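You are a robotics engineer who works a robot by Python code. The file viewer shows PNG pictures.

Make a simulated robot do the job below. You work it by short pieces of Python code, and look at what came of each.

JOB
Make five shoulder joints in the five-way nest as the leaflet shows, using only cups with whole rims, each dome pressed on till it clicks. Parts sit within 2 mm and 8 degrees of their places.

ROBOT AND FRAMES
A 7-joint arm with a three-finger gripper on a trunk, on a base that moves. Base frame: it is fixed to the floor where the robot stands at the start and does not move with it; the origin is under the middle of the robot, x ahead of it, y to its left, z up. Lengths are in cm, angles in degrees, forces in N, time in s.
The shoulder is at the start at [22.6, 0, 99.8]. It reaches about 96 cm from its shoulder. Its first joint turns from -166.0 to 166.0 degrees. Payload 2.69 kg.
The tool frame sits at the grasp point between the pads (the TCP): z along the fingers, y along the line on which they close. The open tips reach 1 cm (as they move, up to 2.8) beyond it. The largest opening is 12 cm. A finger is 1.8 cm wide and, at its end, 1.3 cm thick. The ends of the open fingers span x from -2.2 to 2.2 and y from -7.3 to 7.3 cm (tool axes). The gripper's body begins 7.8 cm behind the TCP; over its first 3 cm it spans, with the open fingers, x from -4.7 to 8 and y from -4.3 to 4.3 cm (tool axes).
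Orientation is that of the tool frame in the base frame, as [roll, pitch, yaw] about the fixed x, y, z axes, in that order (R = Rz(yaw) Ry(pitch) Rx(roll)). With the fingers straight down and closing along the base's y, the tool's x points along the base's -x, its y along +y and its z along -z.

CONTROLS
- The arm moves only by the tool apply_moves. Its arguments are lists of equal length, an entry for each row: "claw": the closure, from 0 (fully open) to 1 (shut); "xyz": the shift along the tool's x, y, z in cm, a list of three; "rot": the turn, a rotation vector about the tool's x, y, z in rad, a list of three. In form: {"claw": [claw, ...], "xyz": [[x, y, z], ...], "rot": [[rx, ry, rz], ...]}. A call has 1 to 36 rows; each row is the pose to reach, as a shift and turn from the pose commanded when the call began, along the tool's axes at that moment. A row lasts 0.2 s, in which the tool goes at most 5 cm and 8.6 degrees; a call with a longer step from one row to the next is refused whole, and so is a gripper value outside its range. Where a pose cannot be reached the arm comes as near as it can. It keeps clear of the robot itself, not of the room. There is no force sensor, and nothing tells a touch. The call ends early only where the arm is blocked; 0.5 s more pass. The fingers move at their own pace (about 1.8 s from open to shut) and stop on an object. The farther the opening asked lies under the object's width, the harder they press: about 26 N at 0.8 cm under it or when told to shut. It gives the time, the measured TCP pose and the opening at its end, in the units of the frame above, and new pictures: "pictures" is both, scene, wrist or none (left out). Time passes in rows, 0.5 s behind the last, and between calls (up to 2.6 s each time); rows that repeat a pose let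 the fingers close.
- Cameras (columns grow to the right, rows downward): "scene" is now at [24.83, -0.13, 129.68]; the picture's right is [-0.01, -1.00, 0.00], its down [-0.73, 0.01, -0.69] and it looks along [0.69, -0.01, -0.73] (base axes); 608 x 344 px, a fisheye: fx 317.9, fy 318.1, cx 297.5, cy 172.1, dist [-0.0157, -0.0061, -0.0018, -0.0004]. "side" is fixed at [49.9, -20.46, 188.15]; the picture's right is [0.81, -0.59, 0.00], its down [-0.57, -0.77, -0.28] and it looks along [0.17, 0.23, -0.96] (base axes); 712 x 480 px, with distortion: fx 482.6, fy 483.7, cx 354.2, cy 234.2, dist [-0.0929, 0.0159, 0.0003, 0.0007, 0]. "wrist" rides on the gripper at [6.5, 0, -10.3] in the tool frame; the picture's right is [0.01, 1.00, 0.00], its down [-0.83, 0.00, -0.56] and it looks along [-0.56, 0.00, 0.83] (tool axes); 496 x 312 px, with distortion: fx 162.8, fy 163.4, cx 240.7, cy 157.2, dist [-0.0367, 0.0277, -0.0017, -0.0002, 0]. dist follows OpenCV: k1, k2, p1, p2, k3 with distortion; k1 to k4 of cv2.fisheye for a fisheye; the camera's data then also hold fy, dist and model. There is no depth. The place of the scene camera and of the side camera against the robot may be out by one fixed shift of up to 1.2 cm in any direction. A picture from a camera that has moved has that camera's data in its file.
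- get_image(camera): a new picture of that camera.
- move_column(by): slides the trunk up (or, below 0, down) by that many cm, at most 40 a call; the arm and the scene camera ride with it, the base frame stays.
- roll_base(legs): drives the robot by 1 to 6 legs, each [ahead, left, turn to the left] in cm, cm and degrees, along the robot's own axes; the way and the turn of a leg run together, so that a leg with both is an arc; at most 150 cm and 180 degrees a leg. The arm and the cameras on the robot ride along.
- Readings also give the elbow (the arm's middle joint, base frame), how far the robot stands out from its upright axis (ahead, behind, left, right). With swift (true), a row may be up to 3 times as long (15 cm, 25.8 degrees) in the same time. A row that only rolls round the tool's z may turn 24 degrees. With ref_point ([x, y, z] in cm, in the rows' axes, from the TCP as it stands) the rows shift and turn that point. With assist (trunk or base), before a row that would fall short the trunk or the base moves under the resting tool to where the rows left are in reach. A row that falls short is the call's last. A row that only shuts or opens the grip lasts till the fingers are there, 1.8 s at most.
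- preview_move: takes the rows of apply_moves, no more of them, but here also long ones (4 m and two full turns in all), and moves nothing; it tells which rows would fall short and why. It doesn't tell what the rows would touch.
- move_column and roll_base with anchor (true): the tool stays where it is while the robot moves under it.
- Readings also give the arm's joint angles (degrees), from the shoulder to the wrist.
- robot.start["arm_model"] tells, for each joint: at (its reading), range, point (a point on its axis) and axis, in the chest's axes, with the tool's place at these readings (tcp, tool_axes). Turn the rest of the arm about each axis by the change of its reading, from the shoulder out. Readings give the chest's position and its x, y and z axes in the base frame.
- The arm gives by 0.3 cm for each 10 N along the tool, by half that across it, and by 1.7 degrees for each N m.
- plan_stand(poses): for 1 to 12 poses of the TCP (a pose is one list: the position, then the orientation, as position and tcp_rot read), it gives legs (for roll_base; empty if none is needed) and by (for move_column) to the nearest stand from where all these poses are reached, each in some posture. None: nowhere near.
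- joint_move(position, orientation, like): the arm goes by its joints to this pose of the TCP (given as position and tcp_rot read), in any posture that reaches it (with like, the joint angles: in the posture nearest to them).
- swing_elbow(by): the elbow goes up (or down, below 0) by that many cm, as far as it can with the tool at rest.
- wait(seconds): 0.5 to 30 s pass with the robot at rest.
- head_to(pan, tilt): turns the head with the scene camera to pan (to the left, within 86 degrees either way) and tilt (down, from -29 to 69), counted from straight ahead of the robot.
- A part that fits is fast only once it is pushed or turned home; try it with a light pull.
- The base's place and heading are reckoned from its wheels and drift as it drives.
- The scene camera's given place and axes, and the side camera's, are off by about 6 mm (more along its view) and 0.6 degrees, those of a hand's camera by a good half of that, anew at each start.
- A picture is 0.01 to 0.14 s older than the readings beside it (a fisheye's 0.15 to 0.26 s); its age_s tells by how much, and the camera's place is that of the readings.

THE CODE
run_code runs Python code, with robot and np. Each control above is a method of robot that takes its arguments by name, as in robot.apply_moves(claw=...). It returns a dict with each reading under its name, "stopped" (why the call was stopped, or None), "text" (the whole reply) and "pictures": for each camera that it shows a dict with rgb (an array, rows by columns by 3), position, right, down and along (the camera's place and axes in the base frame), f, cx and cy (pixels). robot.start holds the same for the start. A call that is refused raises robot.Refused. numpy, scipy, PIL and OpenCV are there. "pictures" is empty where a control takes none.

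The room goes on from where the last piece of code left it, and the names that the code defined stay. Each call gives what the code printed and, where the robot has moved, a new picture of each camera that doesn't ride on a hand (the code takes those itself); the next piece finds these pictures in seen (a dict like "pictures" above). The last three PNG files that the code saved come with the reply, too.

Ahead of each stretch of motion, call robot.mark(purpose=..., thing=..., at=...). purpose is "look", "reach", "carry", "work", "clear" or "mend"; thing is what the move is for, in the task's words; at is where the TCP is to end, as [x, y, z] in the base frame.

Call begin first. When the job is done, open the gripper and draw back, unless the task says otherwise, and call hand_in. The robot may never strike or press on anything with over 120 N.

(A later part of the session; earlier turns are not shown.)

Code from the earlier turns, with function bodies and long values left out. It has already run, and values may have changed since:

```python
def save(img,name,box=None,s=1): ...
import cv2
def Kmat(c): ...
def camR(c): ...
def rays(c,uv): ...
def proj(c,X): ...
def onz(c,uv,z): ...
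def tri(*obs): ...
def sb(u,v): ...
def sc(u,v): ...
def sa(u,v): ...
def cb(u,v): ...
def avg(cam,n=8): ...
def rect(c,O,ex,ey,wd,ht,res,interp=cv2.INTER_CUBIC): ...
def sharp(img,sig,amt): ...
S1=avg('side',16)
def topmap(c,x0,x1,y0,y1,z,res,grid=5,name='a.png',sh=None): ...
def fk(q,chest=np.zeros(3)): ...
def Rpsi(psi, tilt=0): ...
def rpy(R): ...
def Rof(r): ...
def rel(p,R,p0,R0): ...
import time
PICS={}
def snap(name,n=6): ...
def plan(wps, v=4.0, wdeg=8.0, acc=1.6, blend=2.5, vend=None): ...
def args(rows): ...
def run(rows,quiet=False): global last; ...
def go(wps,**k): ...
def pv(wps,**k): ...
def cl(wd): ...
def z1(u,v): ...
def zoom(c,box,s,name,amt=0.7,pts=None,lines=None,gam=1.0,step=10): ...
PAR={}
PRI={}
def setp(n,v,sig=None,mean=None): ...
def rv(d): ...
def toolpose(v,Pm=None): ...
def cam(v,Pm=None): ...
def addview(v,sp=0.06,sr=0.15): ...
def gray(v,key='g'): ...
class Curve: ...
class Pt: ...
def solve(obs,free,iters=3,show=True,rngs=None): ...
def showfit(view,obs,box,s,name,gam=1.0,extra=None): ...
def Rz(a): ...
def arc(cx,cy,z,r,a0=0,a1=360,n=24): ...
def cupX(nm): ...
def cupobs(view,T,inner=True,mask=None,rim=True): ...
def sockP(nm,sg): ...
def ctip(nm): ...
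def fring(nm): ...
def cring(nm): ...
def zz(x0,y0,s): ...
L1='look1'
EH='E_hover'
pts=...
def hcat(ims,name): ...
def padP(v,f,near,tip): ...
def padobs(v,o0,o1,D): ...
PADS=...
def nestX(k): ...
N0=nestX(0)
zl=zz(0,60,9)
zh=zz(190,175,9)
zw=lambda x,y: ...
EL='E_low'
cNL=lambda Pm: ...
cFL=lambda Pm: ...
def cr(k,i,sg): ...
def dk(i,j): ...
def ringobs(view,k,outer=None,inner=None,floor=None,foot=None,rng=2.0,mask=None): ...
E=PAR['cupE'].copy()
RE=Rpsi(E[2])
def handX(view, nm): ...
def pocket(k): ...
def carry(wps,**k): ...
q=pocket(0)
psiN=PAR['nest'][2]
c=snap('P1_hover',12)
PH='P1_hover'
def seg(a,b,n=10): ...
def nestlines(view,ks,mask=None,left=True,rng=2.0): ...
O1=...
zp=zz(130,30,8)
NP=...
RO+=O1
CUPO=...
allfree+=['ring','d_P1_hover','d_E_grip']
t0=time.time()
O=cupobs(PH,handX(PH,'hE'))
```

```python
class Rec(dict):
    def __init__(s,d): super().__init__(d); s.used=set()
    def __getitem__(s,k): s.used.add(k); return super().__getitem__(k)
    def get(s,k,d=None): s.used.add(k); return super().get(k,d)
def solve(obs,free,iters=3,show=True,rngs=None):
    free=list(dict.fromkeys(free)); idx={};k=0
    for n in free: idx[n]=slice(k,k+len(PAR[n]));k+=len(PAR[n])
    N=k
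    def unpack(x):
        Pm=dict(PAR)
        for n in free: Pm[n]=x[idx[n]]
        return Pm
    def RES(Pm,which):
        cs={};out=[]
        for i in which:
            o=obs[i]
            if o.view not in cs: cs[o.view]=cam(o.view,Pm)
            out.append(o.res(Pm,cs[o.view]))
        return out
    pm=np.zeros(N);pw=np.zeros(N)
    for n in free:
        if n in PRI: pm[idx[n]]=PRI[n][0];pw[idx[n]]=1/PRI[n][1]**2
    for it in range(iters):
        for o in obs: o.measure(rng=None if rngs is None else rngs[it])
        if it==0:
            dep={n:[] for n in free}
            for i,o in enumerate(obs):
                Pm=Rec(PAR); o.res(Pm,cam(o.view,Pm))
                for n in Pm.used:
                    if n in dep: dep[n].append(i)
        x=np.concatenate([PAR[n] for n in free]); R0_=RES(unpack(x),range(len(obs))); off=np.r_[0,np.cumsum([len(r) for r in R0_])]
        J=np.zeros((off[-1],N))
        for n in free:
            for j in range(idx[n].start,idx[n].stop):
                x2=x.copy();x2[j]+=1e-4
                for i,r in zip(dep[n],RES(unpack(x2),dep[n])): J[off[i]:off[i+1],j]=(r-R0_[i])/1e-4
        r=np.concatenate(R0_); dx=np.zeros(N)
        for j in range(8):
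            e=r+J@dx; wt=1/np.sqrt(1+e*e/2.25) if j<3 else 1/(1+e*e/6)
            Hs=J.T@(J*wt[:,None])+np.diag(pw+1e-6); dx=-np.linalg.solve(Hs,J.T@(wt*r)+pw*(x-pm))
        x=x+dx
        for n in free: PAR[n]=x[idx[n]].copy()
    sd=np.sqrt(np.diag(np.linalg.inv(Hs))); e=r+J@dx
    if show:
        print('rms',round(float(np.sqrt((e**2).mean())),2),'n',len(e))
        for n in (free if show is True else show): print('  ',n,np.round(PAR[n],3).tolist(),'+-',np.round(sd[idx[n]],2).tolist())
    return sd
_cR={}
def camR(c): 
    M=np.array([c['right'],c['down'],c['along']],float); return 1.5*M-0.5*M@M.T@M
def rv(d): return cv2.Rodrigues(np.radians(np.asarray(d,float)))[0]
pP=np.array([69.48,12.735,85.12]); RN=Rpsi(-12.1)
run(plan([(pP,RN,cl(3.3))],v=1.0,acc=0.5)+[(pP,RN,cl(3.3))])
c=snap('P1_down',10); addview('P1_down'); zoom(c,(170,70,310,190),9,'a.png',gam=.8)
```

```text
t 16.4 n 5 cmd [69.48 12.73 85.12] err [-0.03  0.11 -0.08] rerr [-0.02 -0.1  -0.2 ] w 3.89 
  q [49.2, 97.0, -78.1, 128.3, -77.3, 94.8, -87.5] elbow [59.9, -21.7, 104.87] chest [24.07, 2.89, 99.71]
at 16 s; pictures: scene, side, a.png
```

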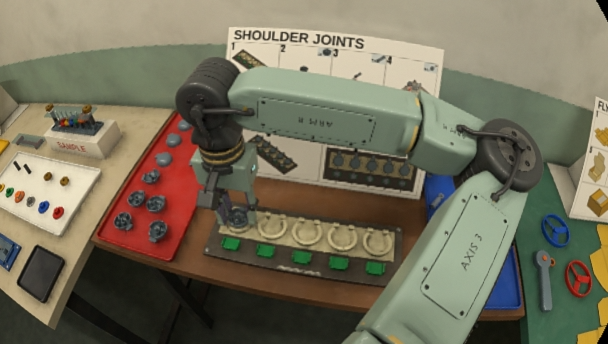

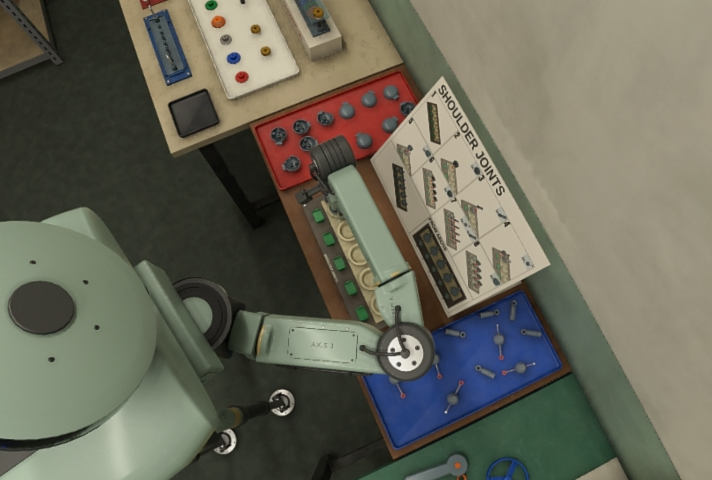

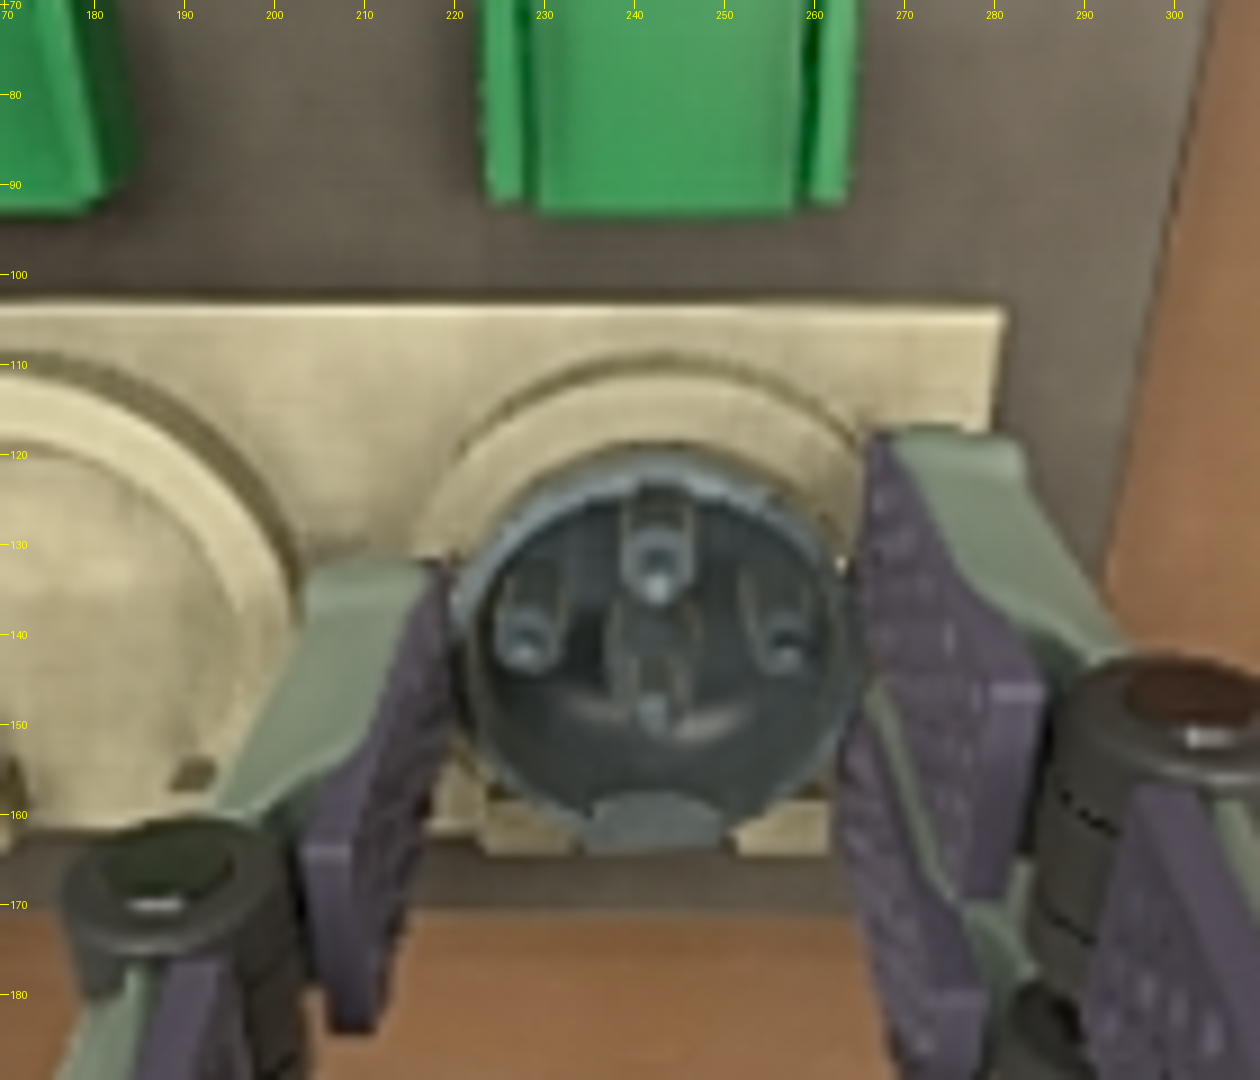

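```python
robot.mark(purpose='clear',thing='cup in pocket 1',at=[69.48,12.74,85.12])
run([(pP,RN,cl(5.0))])
c=snap('P1_open',12); addview('P1_open'); zoom(c,(170,70,310,190),9,'a.png',gam=.8)
PICS['S1']=dict(S1,grp='side'); setp('d_side',np.zeros(6),[1.2]*3+[.8]*3)
SO=[]
for n in 'BCDE': SO+=[Curve('S1',lambda Pm,n=n:cupX('cup'+n)(Pm,arc(0,0,0,Pm['rim'][0],40,320,24)),rng=3,sig=.5)]
def scr(i,k): return lambda Pm:nestX(k)(Pm,[Pm['screw'][i],Pm['screw'][2]*(1 if k==0 else -1),Pm['screw'][3]])
setp('screw',[-6.9,3.9,4.05,81.0],1)
SP=[Pt('S1',scr(0,0),sb(299,621)),Pt('S1',scr(1,0),sb(462,551)),Pt('S1',scr(0,4),sb(526,1136)),Pt('S1',scr(1,4),sb(701,1056)),
 Pt(L1,scr(0,0),zl(1146,207)),Pt(PH,scr(0,0),zp(1304,160)),Pt(EH,scr(1,0),zh(545,136)),Pt(EL,scr(1,0),zw(1338,328))]
for n,uv in dict(B=(195,338),D=(286,306),C=(313,374),E=(431,376)).items(): SP.append(Pt('S1',lambda Pm,n=n:cupX('cup'+n)(Pm,[0,0,0]),sb(*uv),.7))
solve(SP,['d_side','screw']); 
for k in (2,3,4): SO+=ringobs('S1',k,(50,310) if k>2 else (200,310),None,rng=1.5)
solve(SP+SO,['d_side','screw'])
showfit('S1',SP+SO,(260,100,420,345),5,'b.png')
topmap(cam('S1'),50,92,-47,-18,80.6,32,name='c.png',sh=(1,.8))
```

```text
t 17.2 n 1 cmd [69.48 12.73 85.12] err [-0.02  0.11 -0.09] rerr [-0.02 -0.1  -0.2 ] w 4.99 
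  q [49.2, 97.0, -78.1, 128.3, -77.2, 94.8, -87.6] elbow [59.9, -21.7, 104.87] chest [24.08, 2.9, 99.71]
rms 0.4 n 24
   d_side [-0.069, -0.718, 1.197, 0.179, -0.067, 0.121] +- [0.89, 0.8, 0.53, 0.43, 0.47, 0.14]
   screw [-6.875, 3.802, 4.06, 81.152] +- [0.03, 0.05, 0.03, 0.05]
rms 1.3 n 173
   d_side [-0.198, -0.295, 1.212, -0.056, -0.105, 0.028] +- [0.65, 0.47, 0.36, 0.27, 0.35, 0.05]
   screw [-6.877, 3.796, 4.056, 81.137] +- [0.03, 0.04, 0.03, 0.05]
at 17 s; pictures: scene, side, a.png, b.png, c.png
```

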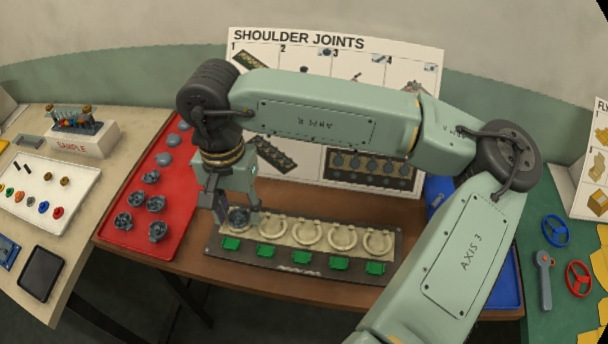

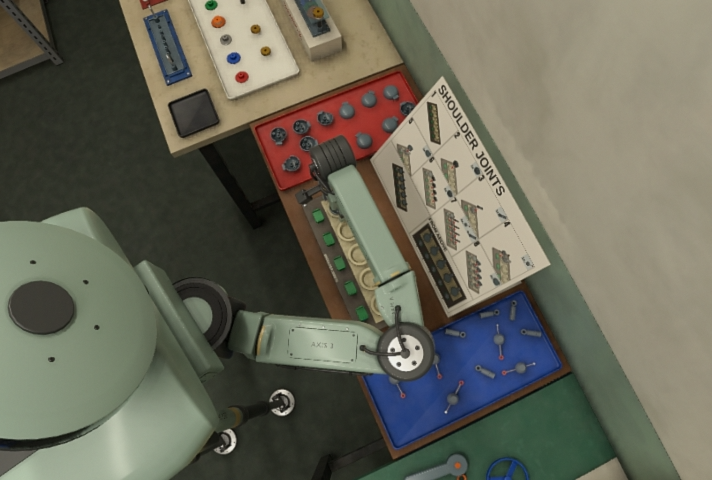

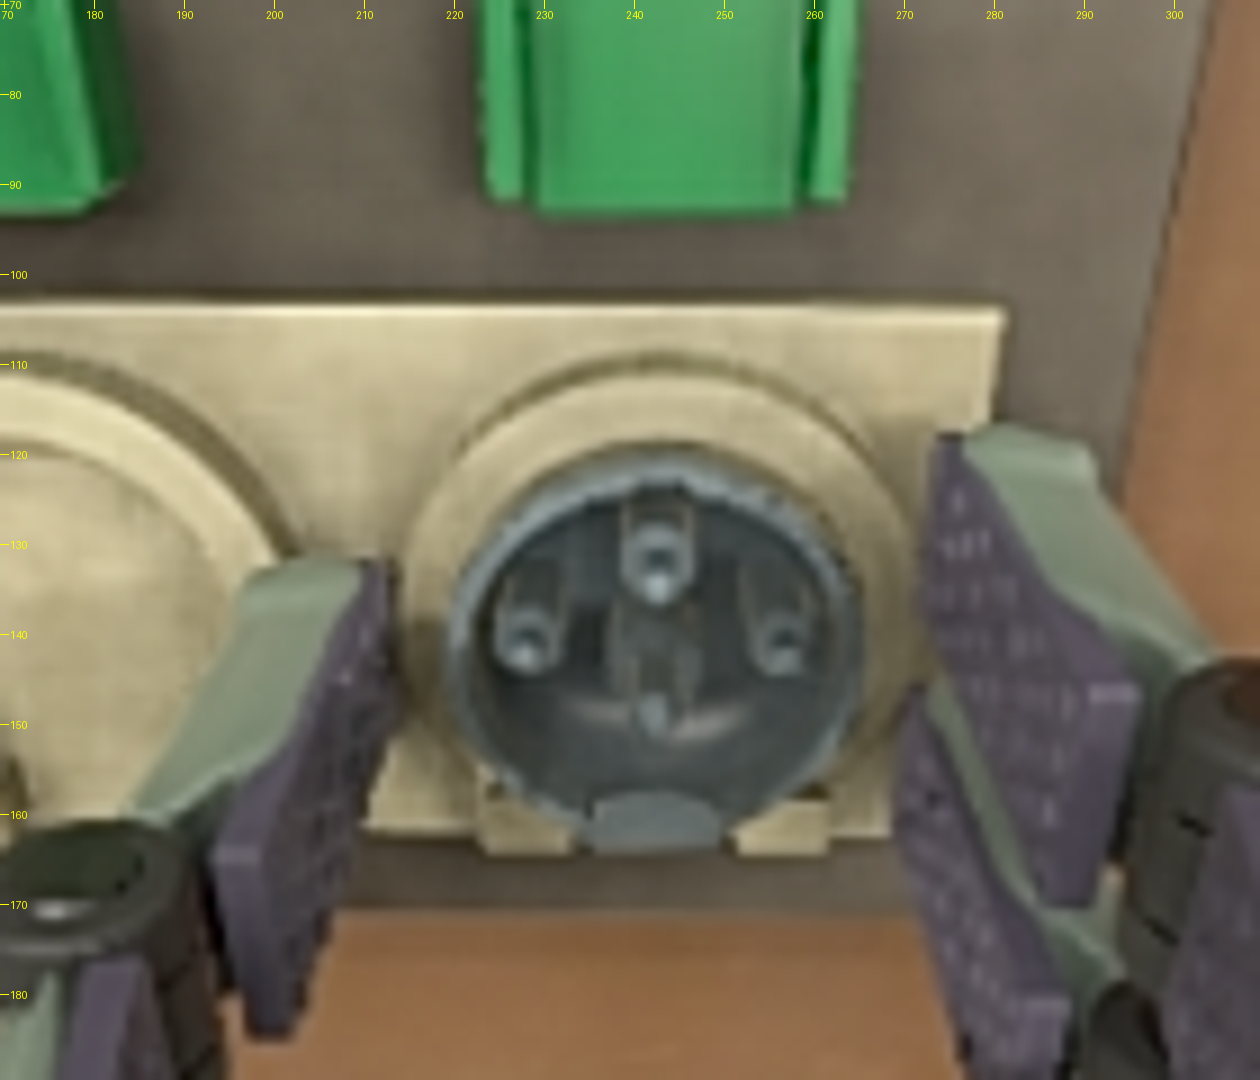

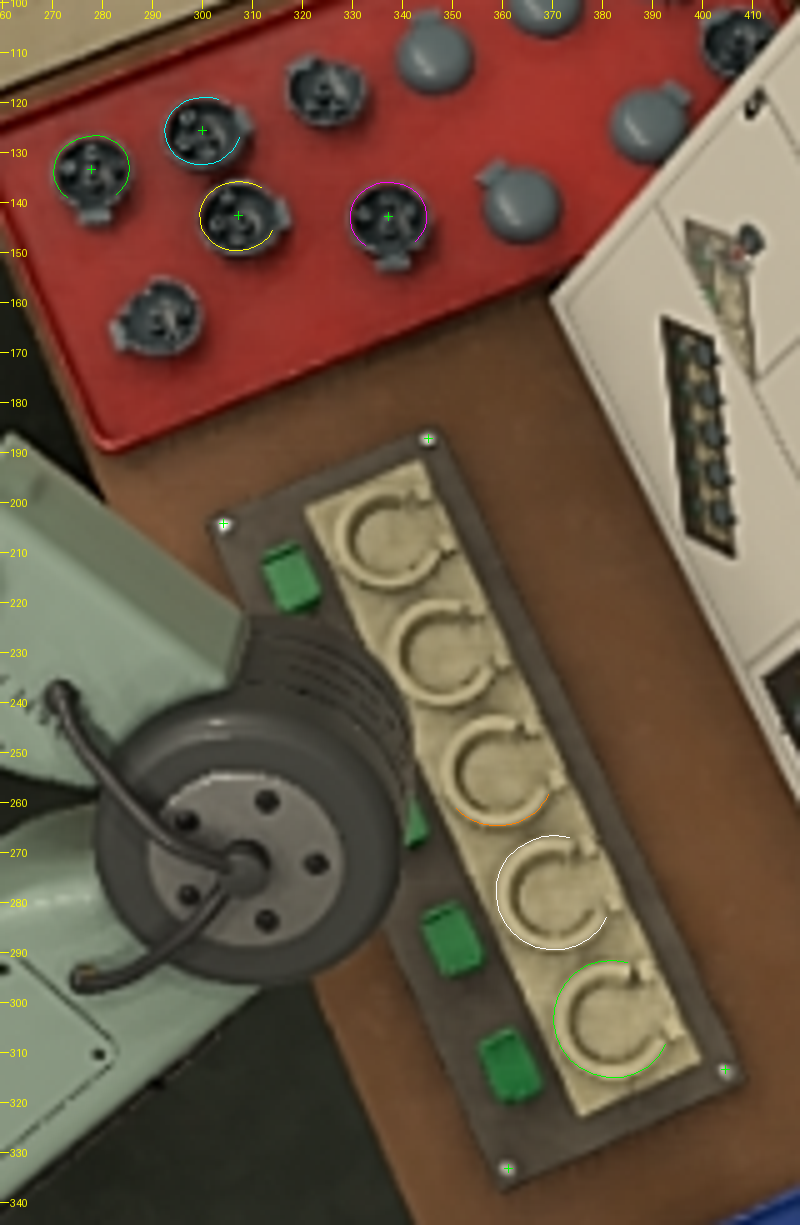

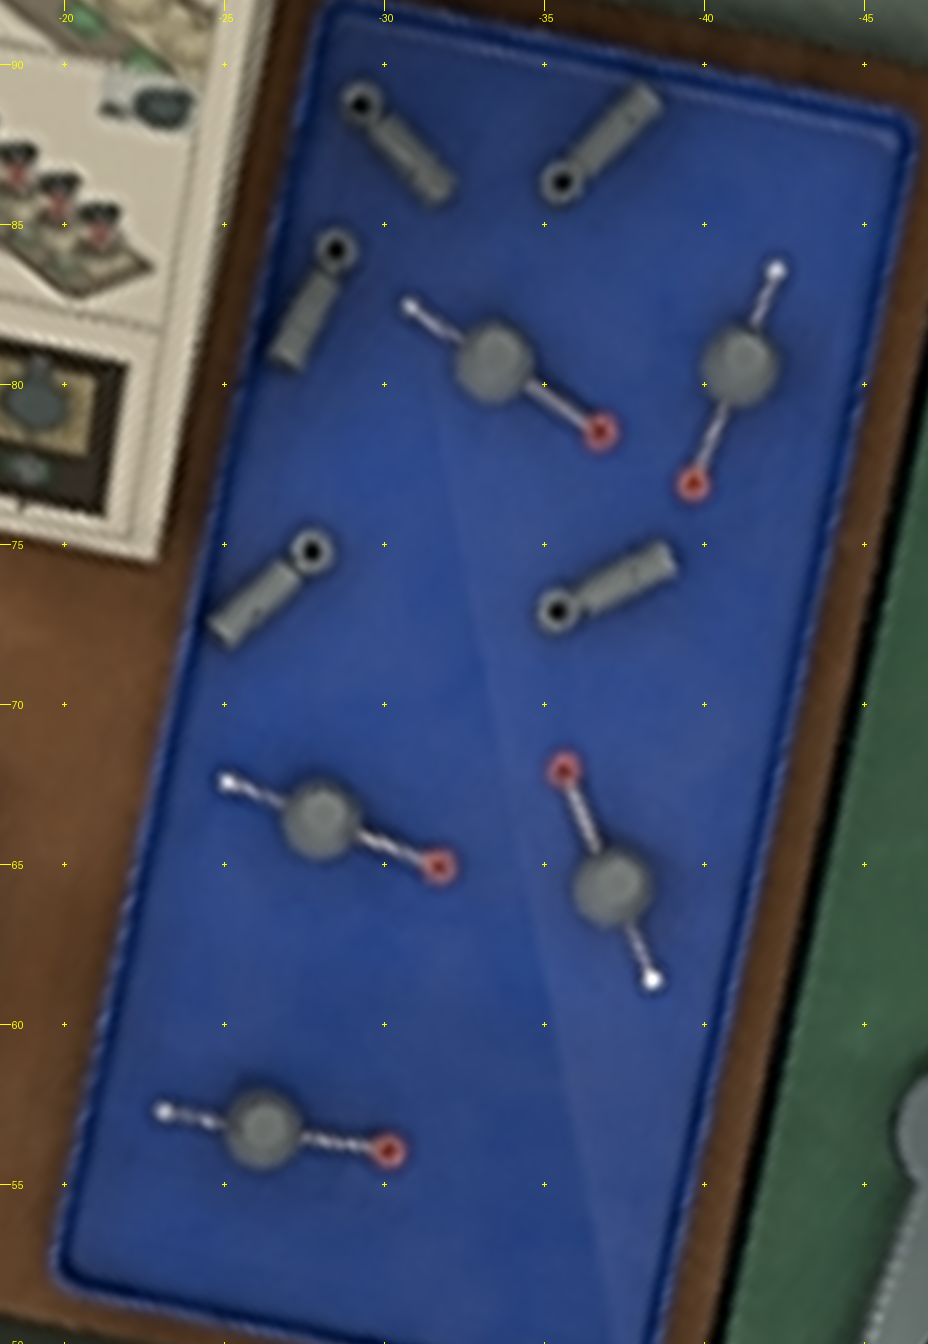

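```python
robot.mark(purpose='reach',thing='link',at=[73.95,-37.45,83.3])
wps=[([69.48,12.735,89.5],RN,cl(5.0)),([69,-20,89.5],Rpsi(-45),cl(3.6)),([73.95,-37.45,88],Rpsi(-63),cl(3.0)),([73.95,-37.45,86.3],Rpsi(-63),cl(3.0))]
pv(wps,v=4.6)
go(wps,v=4.6)
c=snap('L5_hover',12); addview('L5_hover'); save(c['rgb'],'a.png',None,3)
```

```text
16 every row is in reach
t 20.9 n 16 cmd [ 73.95 -37.45  86.3 ] err [ 0.01  0.23 -0.11] rerr [0.13 0.18 0.1 ] w 3.0 
  q [88.4, 97.0, -82.8, 85.8, -83.4, 97.7, -119.0] elbow [38.43, -32.66, 104.74] chest [24.05, 2.94, 99.93]
at 21 s; pictures: scene, side, a.png
```

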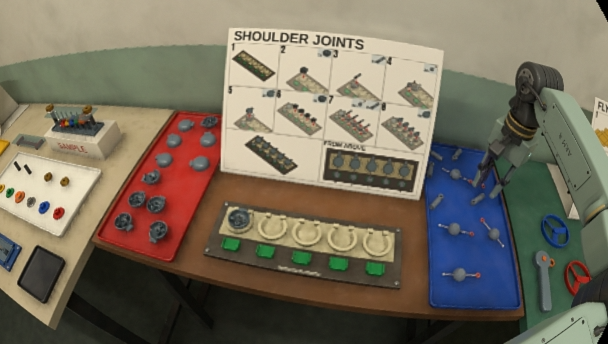

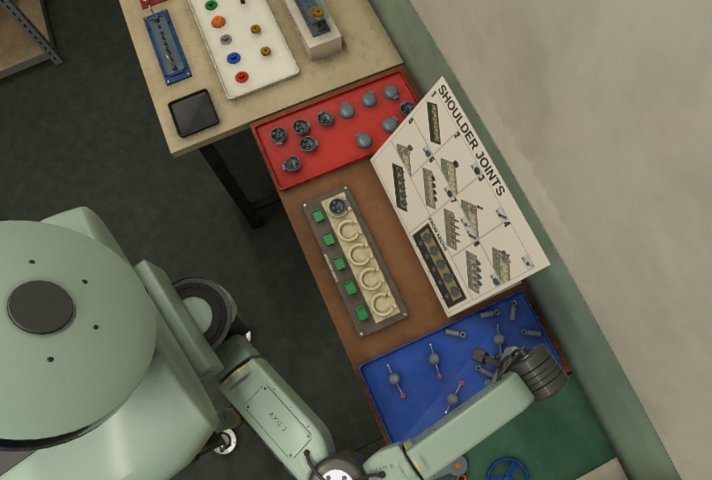

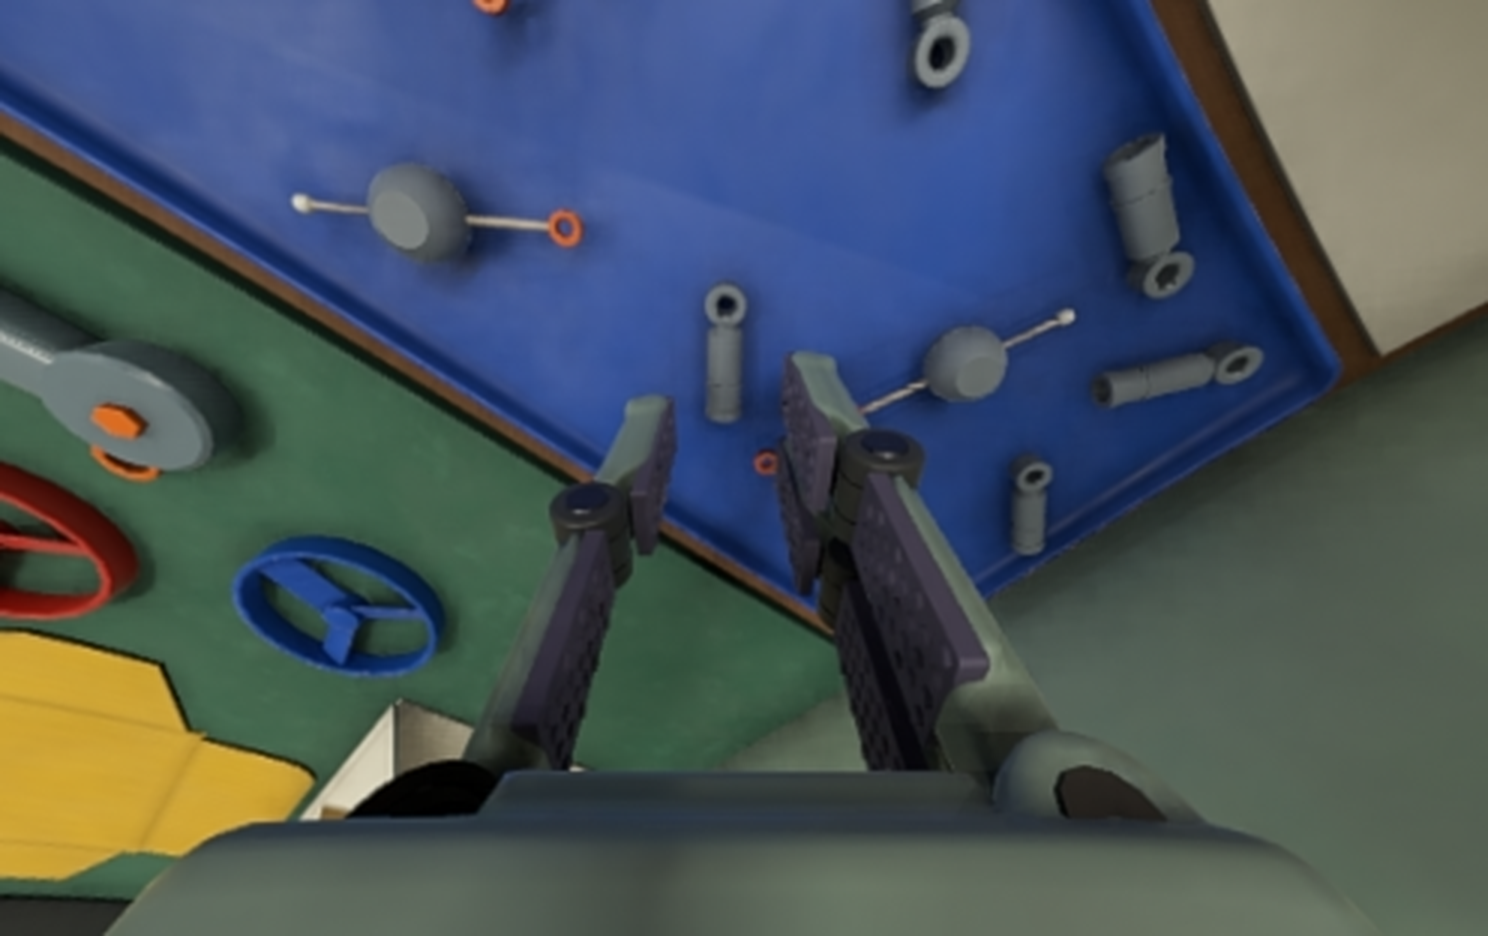

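```python
c=snap('L5_hover',20)
zoom(c,(290,0,450,200),7,'a.png',gam=.8)
hcat([zoom(c,(222,85,262,150),14,None,gam=.8),zoom(c,(90,45,200,110),8,None,gam=.8)],'b.png')
C2=avg('scene',20); PICS['C2']=dict(C2,grp='scene'); setp('d_scene',np.zeros(6),[1.2]*3+[.8]*3)
zoom(C2,(215,20,450,205),6,'c.png',amt=1.0)
```

```text
at 21 s; pictures: a.png, b.png, c.png
```

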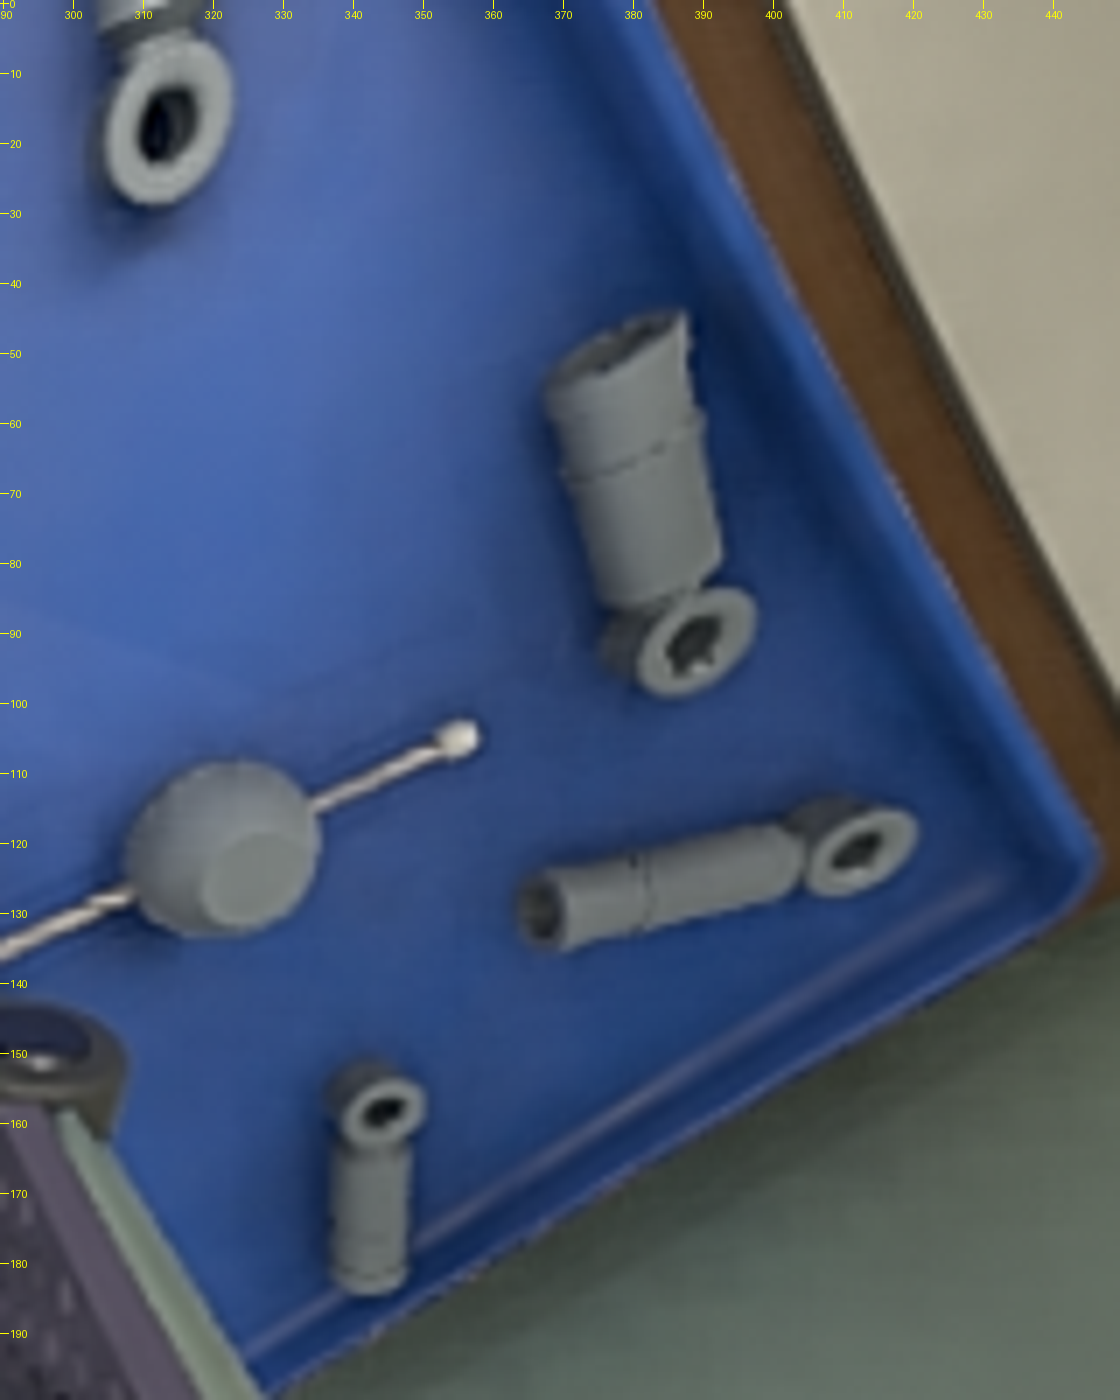

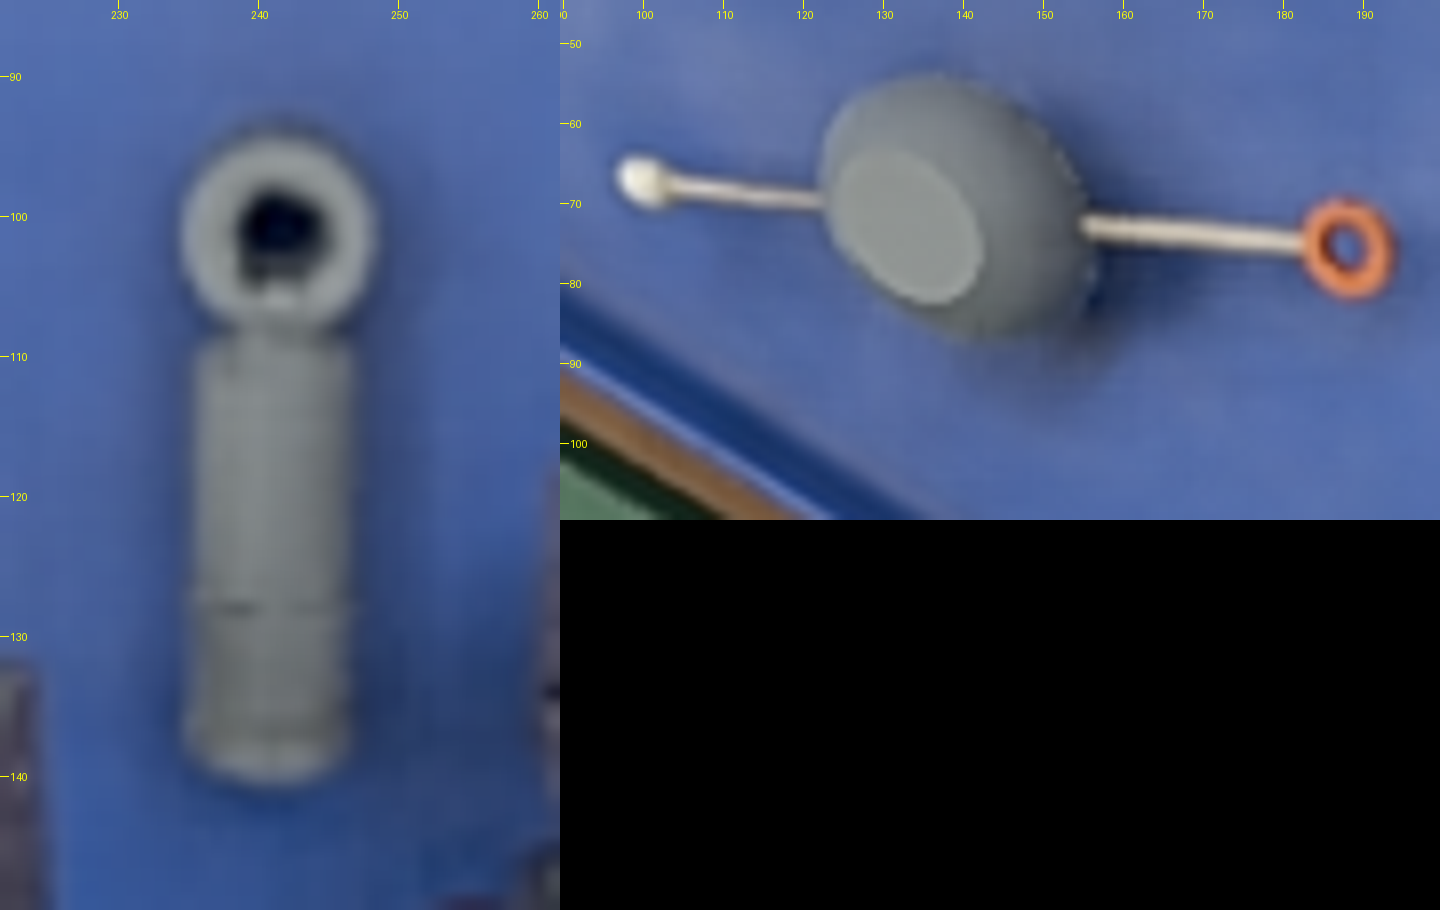

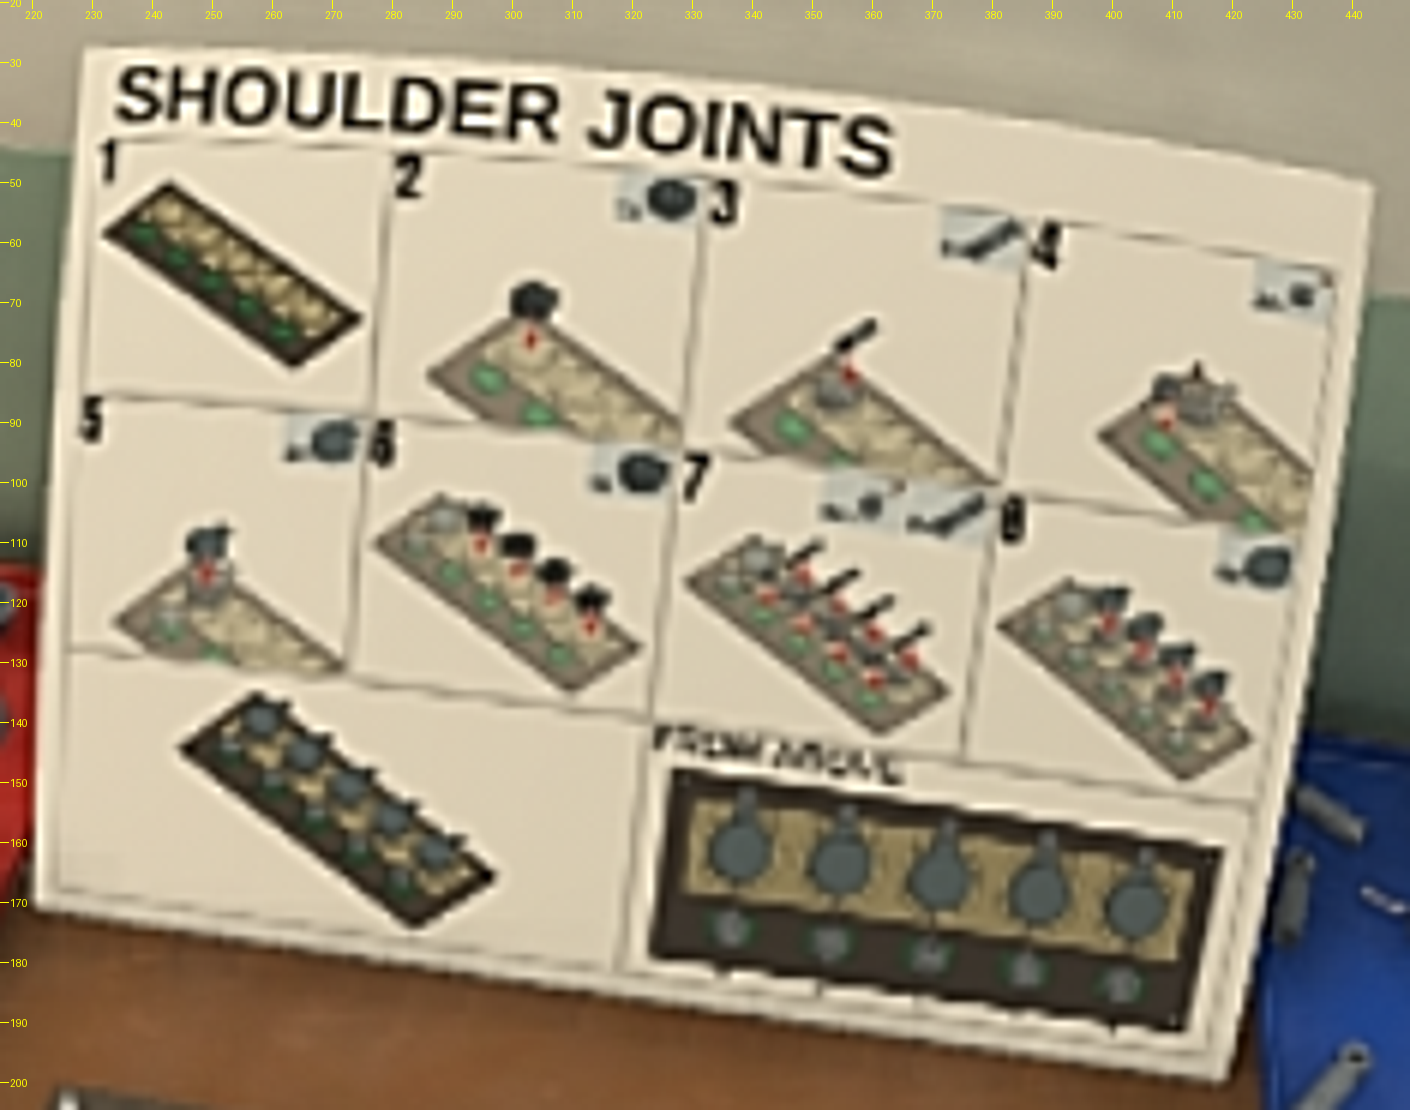

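```python
LH='L5_hover'
setp('ztray',[80.22],.06)
setp('eye',[0.7,0.33,1.05],[.2,.2,.4]); setp('tube',[0.57,4.0],[.2,.4])
for n,v in dict(L1=(84.2,-28.5,156.6),L2=(88.7,-29.3,-137),L3=(86.3,-35.6,-45),L4=(74.8,-27.7,134),L5=(72.9,-35.4,-63)).items(): setp(n,v)
def trayX(nm): return lambda Pm,X: np.atleast_2d(X)@Rz(Pm[nm][2]).T+np.r_[Pm[nm][:2],Pm['ztray']]
def cylsil(view,Pm,A,B,r,sg,n=12):
    C=cam(view,Pm)['position']; ax=(B-A)/np.linalg.norm(B-A); d=C-A; d-=ax*(d@ax); D=np.linalg.norm(d); d/=D; e=np.cross(ax,d)
    o=r*(d*r/D+sg*e*np.sqrt(1-(r/D)**2)); return seg(A+o,B+o,n)
def sphsil(view,Pm,Cn,r,a0,a1,n=16,xdir=None):
    C=cam(view,Pm)['position']; d=C-Cn; D=np.linalg.norm(d); d/=D; e1=np.array(xdir,float)-d*(d@xdir); e1/=np.linalg.norm(e1); e2=np.cross(d,e1); a=np.radians(np.linspace(a0,a1,n))
    return Cn+r*(d*r/D+np.sqrt(1-(r/D)**2)*(np.cos(a)[:,None]*e1+np.sin(a)[:,None]*e2))
def linkobs(view,T,ch='r',tube=(1.1,3.7),eye=(50,310),hole=(40,320),rng=2.0,mask=None,pol='edge-'):
    O=[]; cen=lambda Pm:T(Pm,[0,0,Pm['eye'][2]])
    if eye: O.append(Curve(view,lambda Pm:T(Pm,arc(0,0,Pm['eye'][2],Pm['eye'][0],*eye,16)),pol,ch,rng,thr=5,ref=cen,mask=mask))
    if hole: O.append(Curve(view,lambda Pm:T(Pm,arc(0,0,Pm['eye'][2],Pm['eye'][1],*hole,12)),'edge+',ch,rng,thr=5,ref=cen,mask=mask))
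    if tube:
        for sg in(1,-1):
            O.append(Curve(view,lambda Pm,sg=sg:cylsil(view,Pm,*T(Pm,[[tube[0],0,Pm['tube'][0]],[tube[1],0,Pm['tube'][0]]]),Pm['tube'][0],sg),pol,ch,rng,thr=4,ref=lambda Pm:T(Pm,[2,0,Pm['tube'][0]]),mask=mask))
    return O
def eyeP(T): return lambda Pm:T(Pm,[0,0,Pm['eye'][2]])
def tailP(T,top=0): return lambda Pm:T(Pm,[Pm['tube'][1],0,Pm['tube'][0]*(1+top)])
# rods: origin at the ball's centre over the floor, x toward the red eye
setp('ball',[1.2,0.95,0.72],[.2,.3,.3]); setp('reye',[3.92,0.36,0.95,0.0],[.2,.15,.4,.2]); setp('rtip',[-3.1,0.95],[.3,.4])
for n,v in dict(R1=(56.7,-26.2,-100),R2=(66.35,-28,-111),R3=(64.3,-37.1,23),R4=(80.7,-33.45,-123),R5=(80.6,-41.1,159)).items(): setp(n,v)
reP=lambda T:(lambda Pm:T(Pm,[Pm['reye'][0],0,Pm['reye'][2]])); rtP=lambda T:(lambda Pm:T(Pm,[Pm['rtip'][0],0,Pm['rtip'][1]])); rfP=lambda T:(lambda Pm:T(Pm,[0,0,2*Pm['ball'][1]]))
z7=zz(290,0,7); z14=zz(222,85,14); z8_=zz(90,45,8); z8=lambda x,y:z8_(x-560,y)
BP=[Pt(LH,eyeP(trayX('L4')),z7(168,121)),Pt(LH,eyeP(trayX('L1')),z7(697,641)),Pt(LH,eyeP(trayX('L2')),z7(861,851)),Pt(LH,eyeP(trayX('L3')),z7(384,1111)),Pt(LH,eyeP(trayX('L5')),z14(279,236)),
 Pt(LH,tailP(trayX('L1')),z7(617,350),.8),Pt(LH,tailP(trayX('L2')),z7(541,911)),Pt(LH,tailP(trayX('L3'),1),z7(374,1294),.8),Pt(LH,tailP(trayX('L5'),1),z14(271,786)),
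 Pt(LH,reP(trayX('R3')),z8(1347,248)),Pt(LH,rtP(trayX('R3')),z8(643,181)),Pt(LH,rfP(trayX('R3')),z8(905,227)),Pt(LH,rtP(trayX('R4')),z7(458,738)),Pt(LH,rfP(trayX('R4')),z7(255,878)),Pt(LH,reP(trayX('R5')),(254.9,153.7))]
def sidept(x,y):  # from the top map above (z=80.6, 32 px/cm) back to side pixels
    return proj(SC,[92-y/32,-18-x/32,80.6])[0]
SC=cam('S1')
for n,(e,t) in dict(L1=((337,249),(286,366)),L2=((361,104),(446,196)),L3=((562,182),(651,92)),L4=((312,551),(218,636)),L5=((557,611),(672,555))).items():
    BP+=[Pt('S1',eyeP(trayX(n)),sidept(*e),.3),Pt('S1',tailP(trayX(n)),sidept(*t),.6)]
for n,(e,t) in dict(R1=((388,1151),(164,1111)),R2=((439,866),(228,781)),R3=((564,770),(653,979)),R4=((600,430),(410,306)),R5=((693,483),(776,270))).items():
    BP+=[Pt('S1',reP(trayX(n)),sidept(*e),.3),Pt('S1',rtP(trayX(n)),sidept(*t),.3)]
frb=['eye','tube','ball','reye','rtip','d_L5_hover']+['L%d'%i for i in range(1,6)]+['R%d'%i for i in range(1,6)]
solve(BP+SP+SO,frb+['d_side'],show=['eye','tube','ball','reye','rtip','d_L5_hover','d_side'])
BO=[]
for n in ('L1','L2','L3','L5'): BO+=linkobs(LH,trayX(n))
BO+=linkobs(LH,trayX('L4'),tube=None)
def rodobs(view,T,ch='r',ball=((25,155),(205,335)),flat=True,eye=True,wire=True,rng=2.0,mask=None):
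    O=[]; cen=lambda Pm:T(Pm,[0,0,Pm['ball'][1]])
    for a in ball or (): O.append(Curve(view,lambda Pm,a=a:sphsil(view,Pm,cen(Pm)[0],Pm['ball'][0],*a,xdir=np.diff(T(Pm,[[0,0,0],[1,0,0]]),axis=0)[0]),'edge-',ch,rng,thr=3,ref=cen,sig=.5,mask=mask))
    if flat: O.append(Curve(view,lambda Pm:T(Pm,arc(0,0,2*Pm['ball'][1],Pm['ball'][2],n=20)),'edge-','y',rng,thr=2.5,ref=rfP(T),mask=mask))
    if eye: O.append(Curve(view,lambda Pm:T(Pm,arc(Pm['reye'][0],0,Pm['reye'][2],Pm['reye'][1],-150,150,14)),'ridge','r',1.5,thr=4,mask=mask))
    if wire:
        O.append(Curve(view,lambda Pm:T(Pm,seg([1.8,0,Pm['reye'][2]],[3.2,0,Pm['reye'][2]],8)),'ridge','r',rng,thr=4,mask=mask))
        O.append(Curve(view,lambda Pm:T(Pm,seg([-2.7,0,Pm['rtip'][1]],[-1.8,0,Pm['rtip'][1]],6)),'ridge','r',rng,thr=4,mask=mask))
    return O
BO+=rodobs(LH,trayX('R3'))+rodobs(LH,trayX('R4'),eye=False,mask=lambda uv:uv[:,0]>291)
solve(BP+SP+SO+BO,frb+['d_side'])
showfit(LH,BO+BP,(290,0,450,200),6,'a.png');showfit(LH,BO+BP,(90,40,270,165),8,'b.png')
```

```text
rms 1.21 n 243
   eye [0.7, 0.33, 1.128] +- [0.2, 0.2, 0.09]
   tube [0.743, 3.803] +- [0.06, 0.04]
   ball [1.2, 1.181, 0.72] +- [0.2, 0.06, 0.3]
   reye [3.909, 0.36, 1.312, 0.0] +- [0.05, 0.15, 0.14, 0.2]
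   rtip [-3.062, 1.378] +- [0.05, 0.1]
   d_L5_hover [0.055, -0.14, -0.046, -0.135, -0.007, 0.023] +- [0.04, 0.05, 0.06, 0.14, 0.13, 0.11]
   d_side [-0.423, -1.712, 0.091, 0.763, -0.294, 0.09] +- [0.58, 0.29, 0.24, 0.16, 0.32, 0.04]
rms 1.09 n 608
   eye [0.624, 0.3, 0.88] +- [0.0, 0.0, 0.02]
   tube [0.554, 3.86] +- [0.0, 0.03]
   ball [1.192, 1.091, 0.674] +- [0.01, 0.02, 0.01]
   reye [3.878, 0.338, 1.02, 0.0] +- [0.02, 0.01, 0.06, 0.2]
   rtip [-3.117, 1.12] +- [0.03, 0.05]
   d_L5_hover [0.092, -0.177, -0.153, -0.198, 0.047, -0.032] +- [0.04, 0.05, 0.04, 0.13, 0.11, 0.1]
   L1 [83.919, -28.257, 154.631] +- [0.06, 0.05, 0.29]
   L2 [88.461, -29.057, -136.566] +- [0.07, 0.05, 0.39]
   L3 [85.995, -35.258, -44.11] +- [0.06, 0.06, 0.36]
   L4 [74.529, -27.469, 131.815] +- [0.04, 0.04, 1.96]
   L5 [72.691, -35.116, -63.712] +- [0.04, 0.05, 0.26]
   R1 [56.717, -26.051, -100.073] +- [0.05, 0.06, 0.75]
   R2 [66.26, -27.837, -111.886] +- [0.05, 0.06, 0.77]
   R3 [64.096, -36.751, 22.742] +- [0.04, 0.06, 0.19]
   R4 [80.364, -33.099, -122.807] +- [0.05, 0.05, 0.62]
   R5 [80.213, -40.669, 159.174] +- [0.06, 0.08, 0.64]
   d_side [-0.845, -1.393, 0.203, 0.586, -0.505, 0.069] +- [0.56, 0.27, 0.23, 0.15, 0.31, 0.04]
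at 21 s; pictures: a.png, b.png
```

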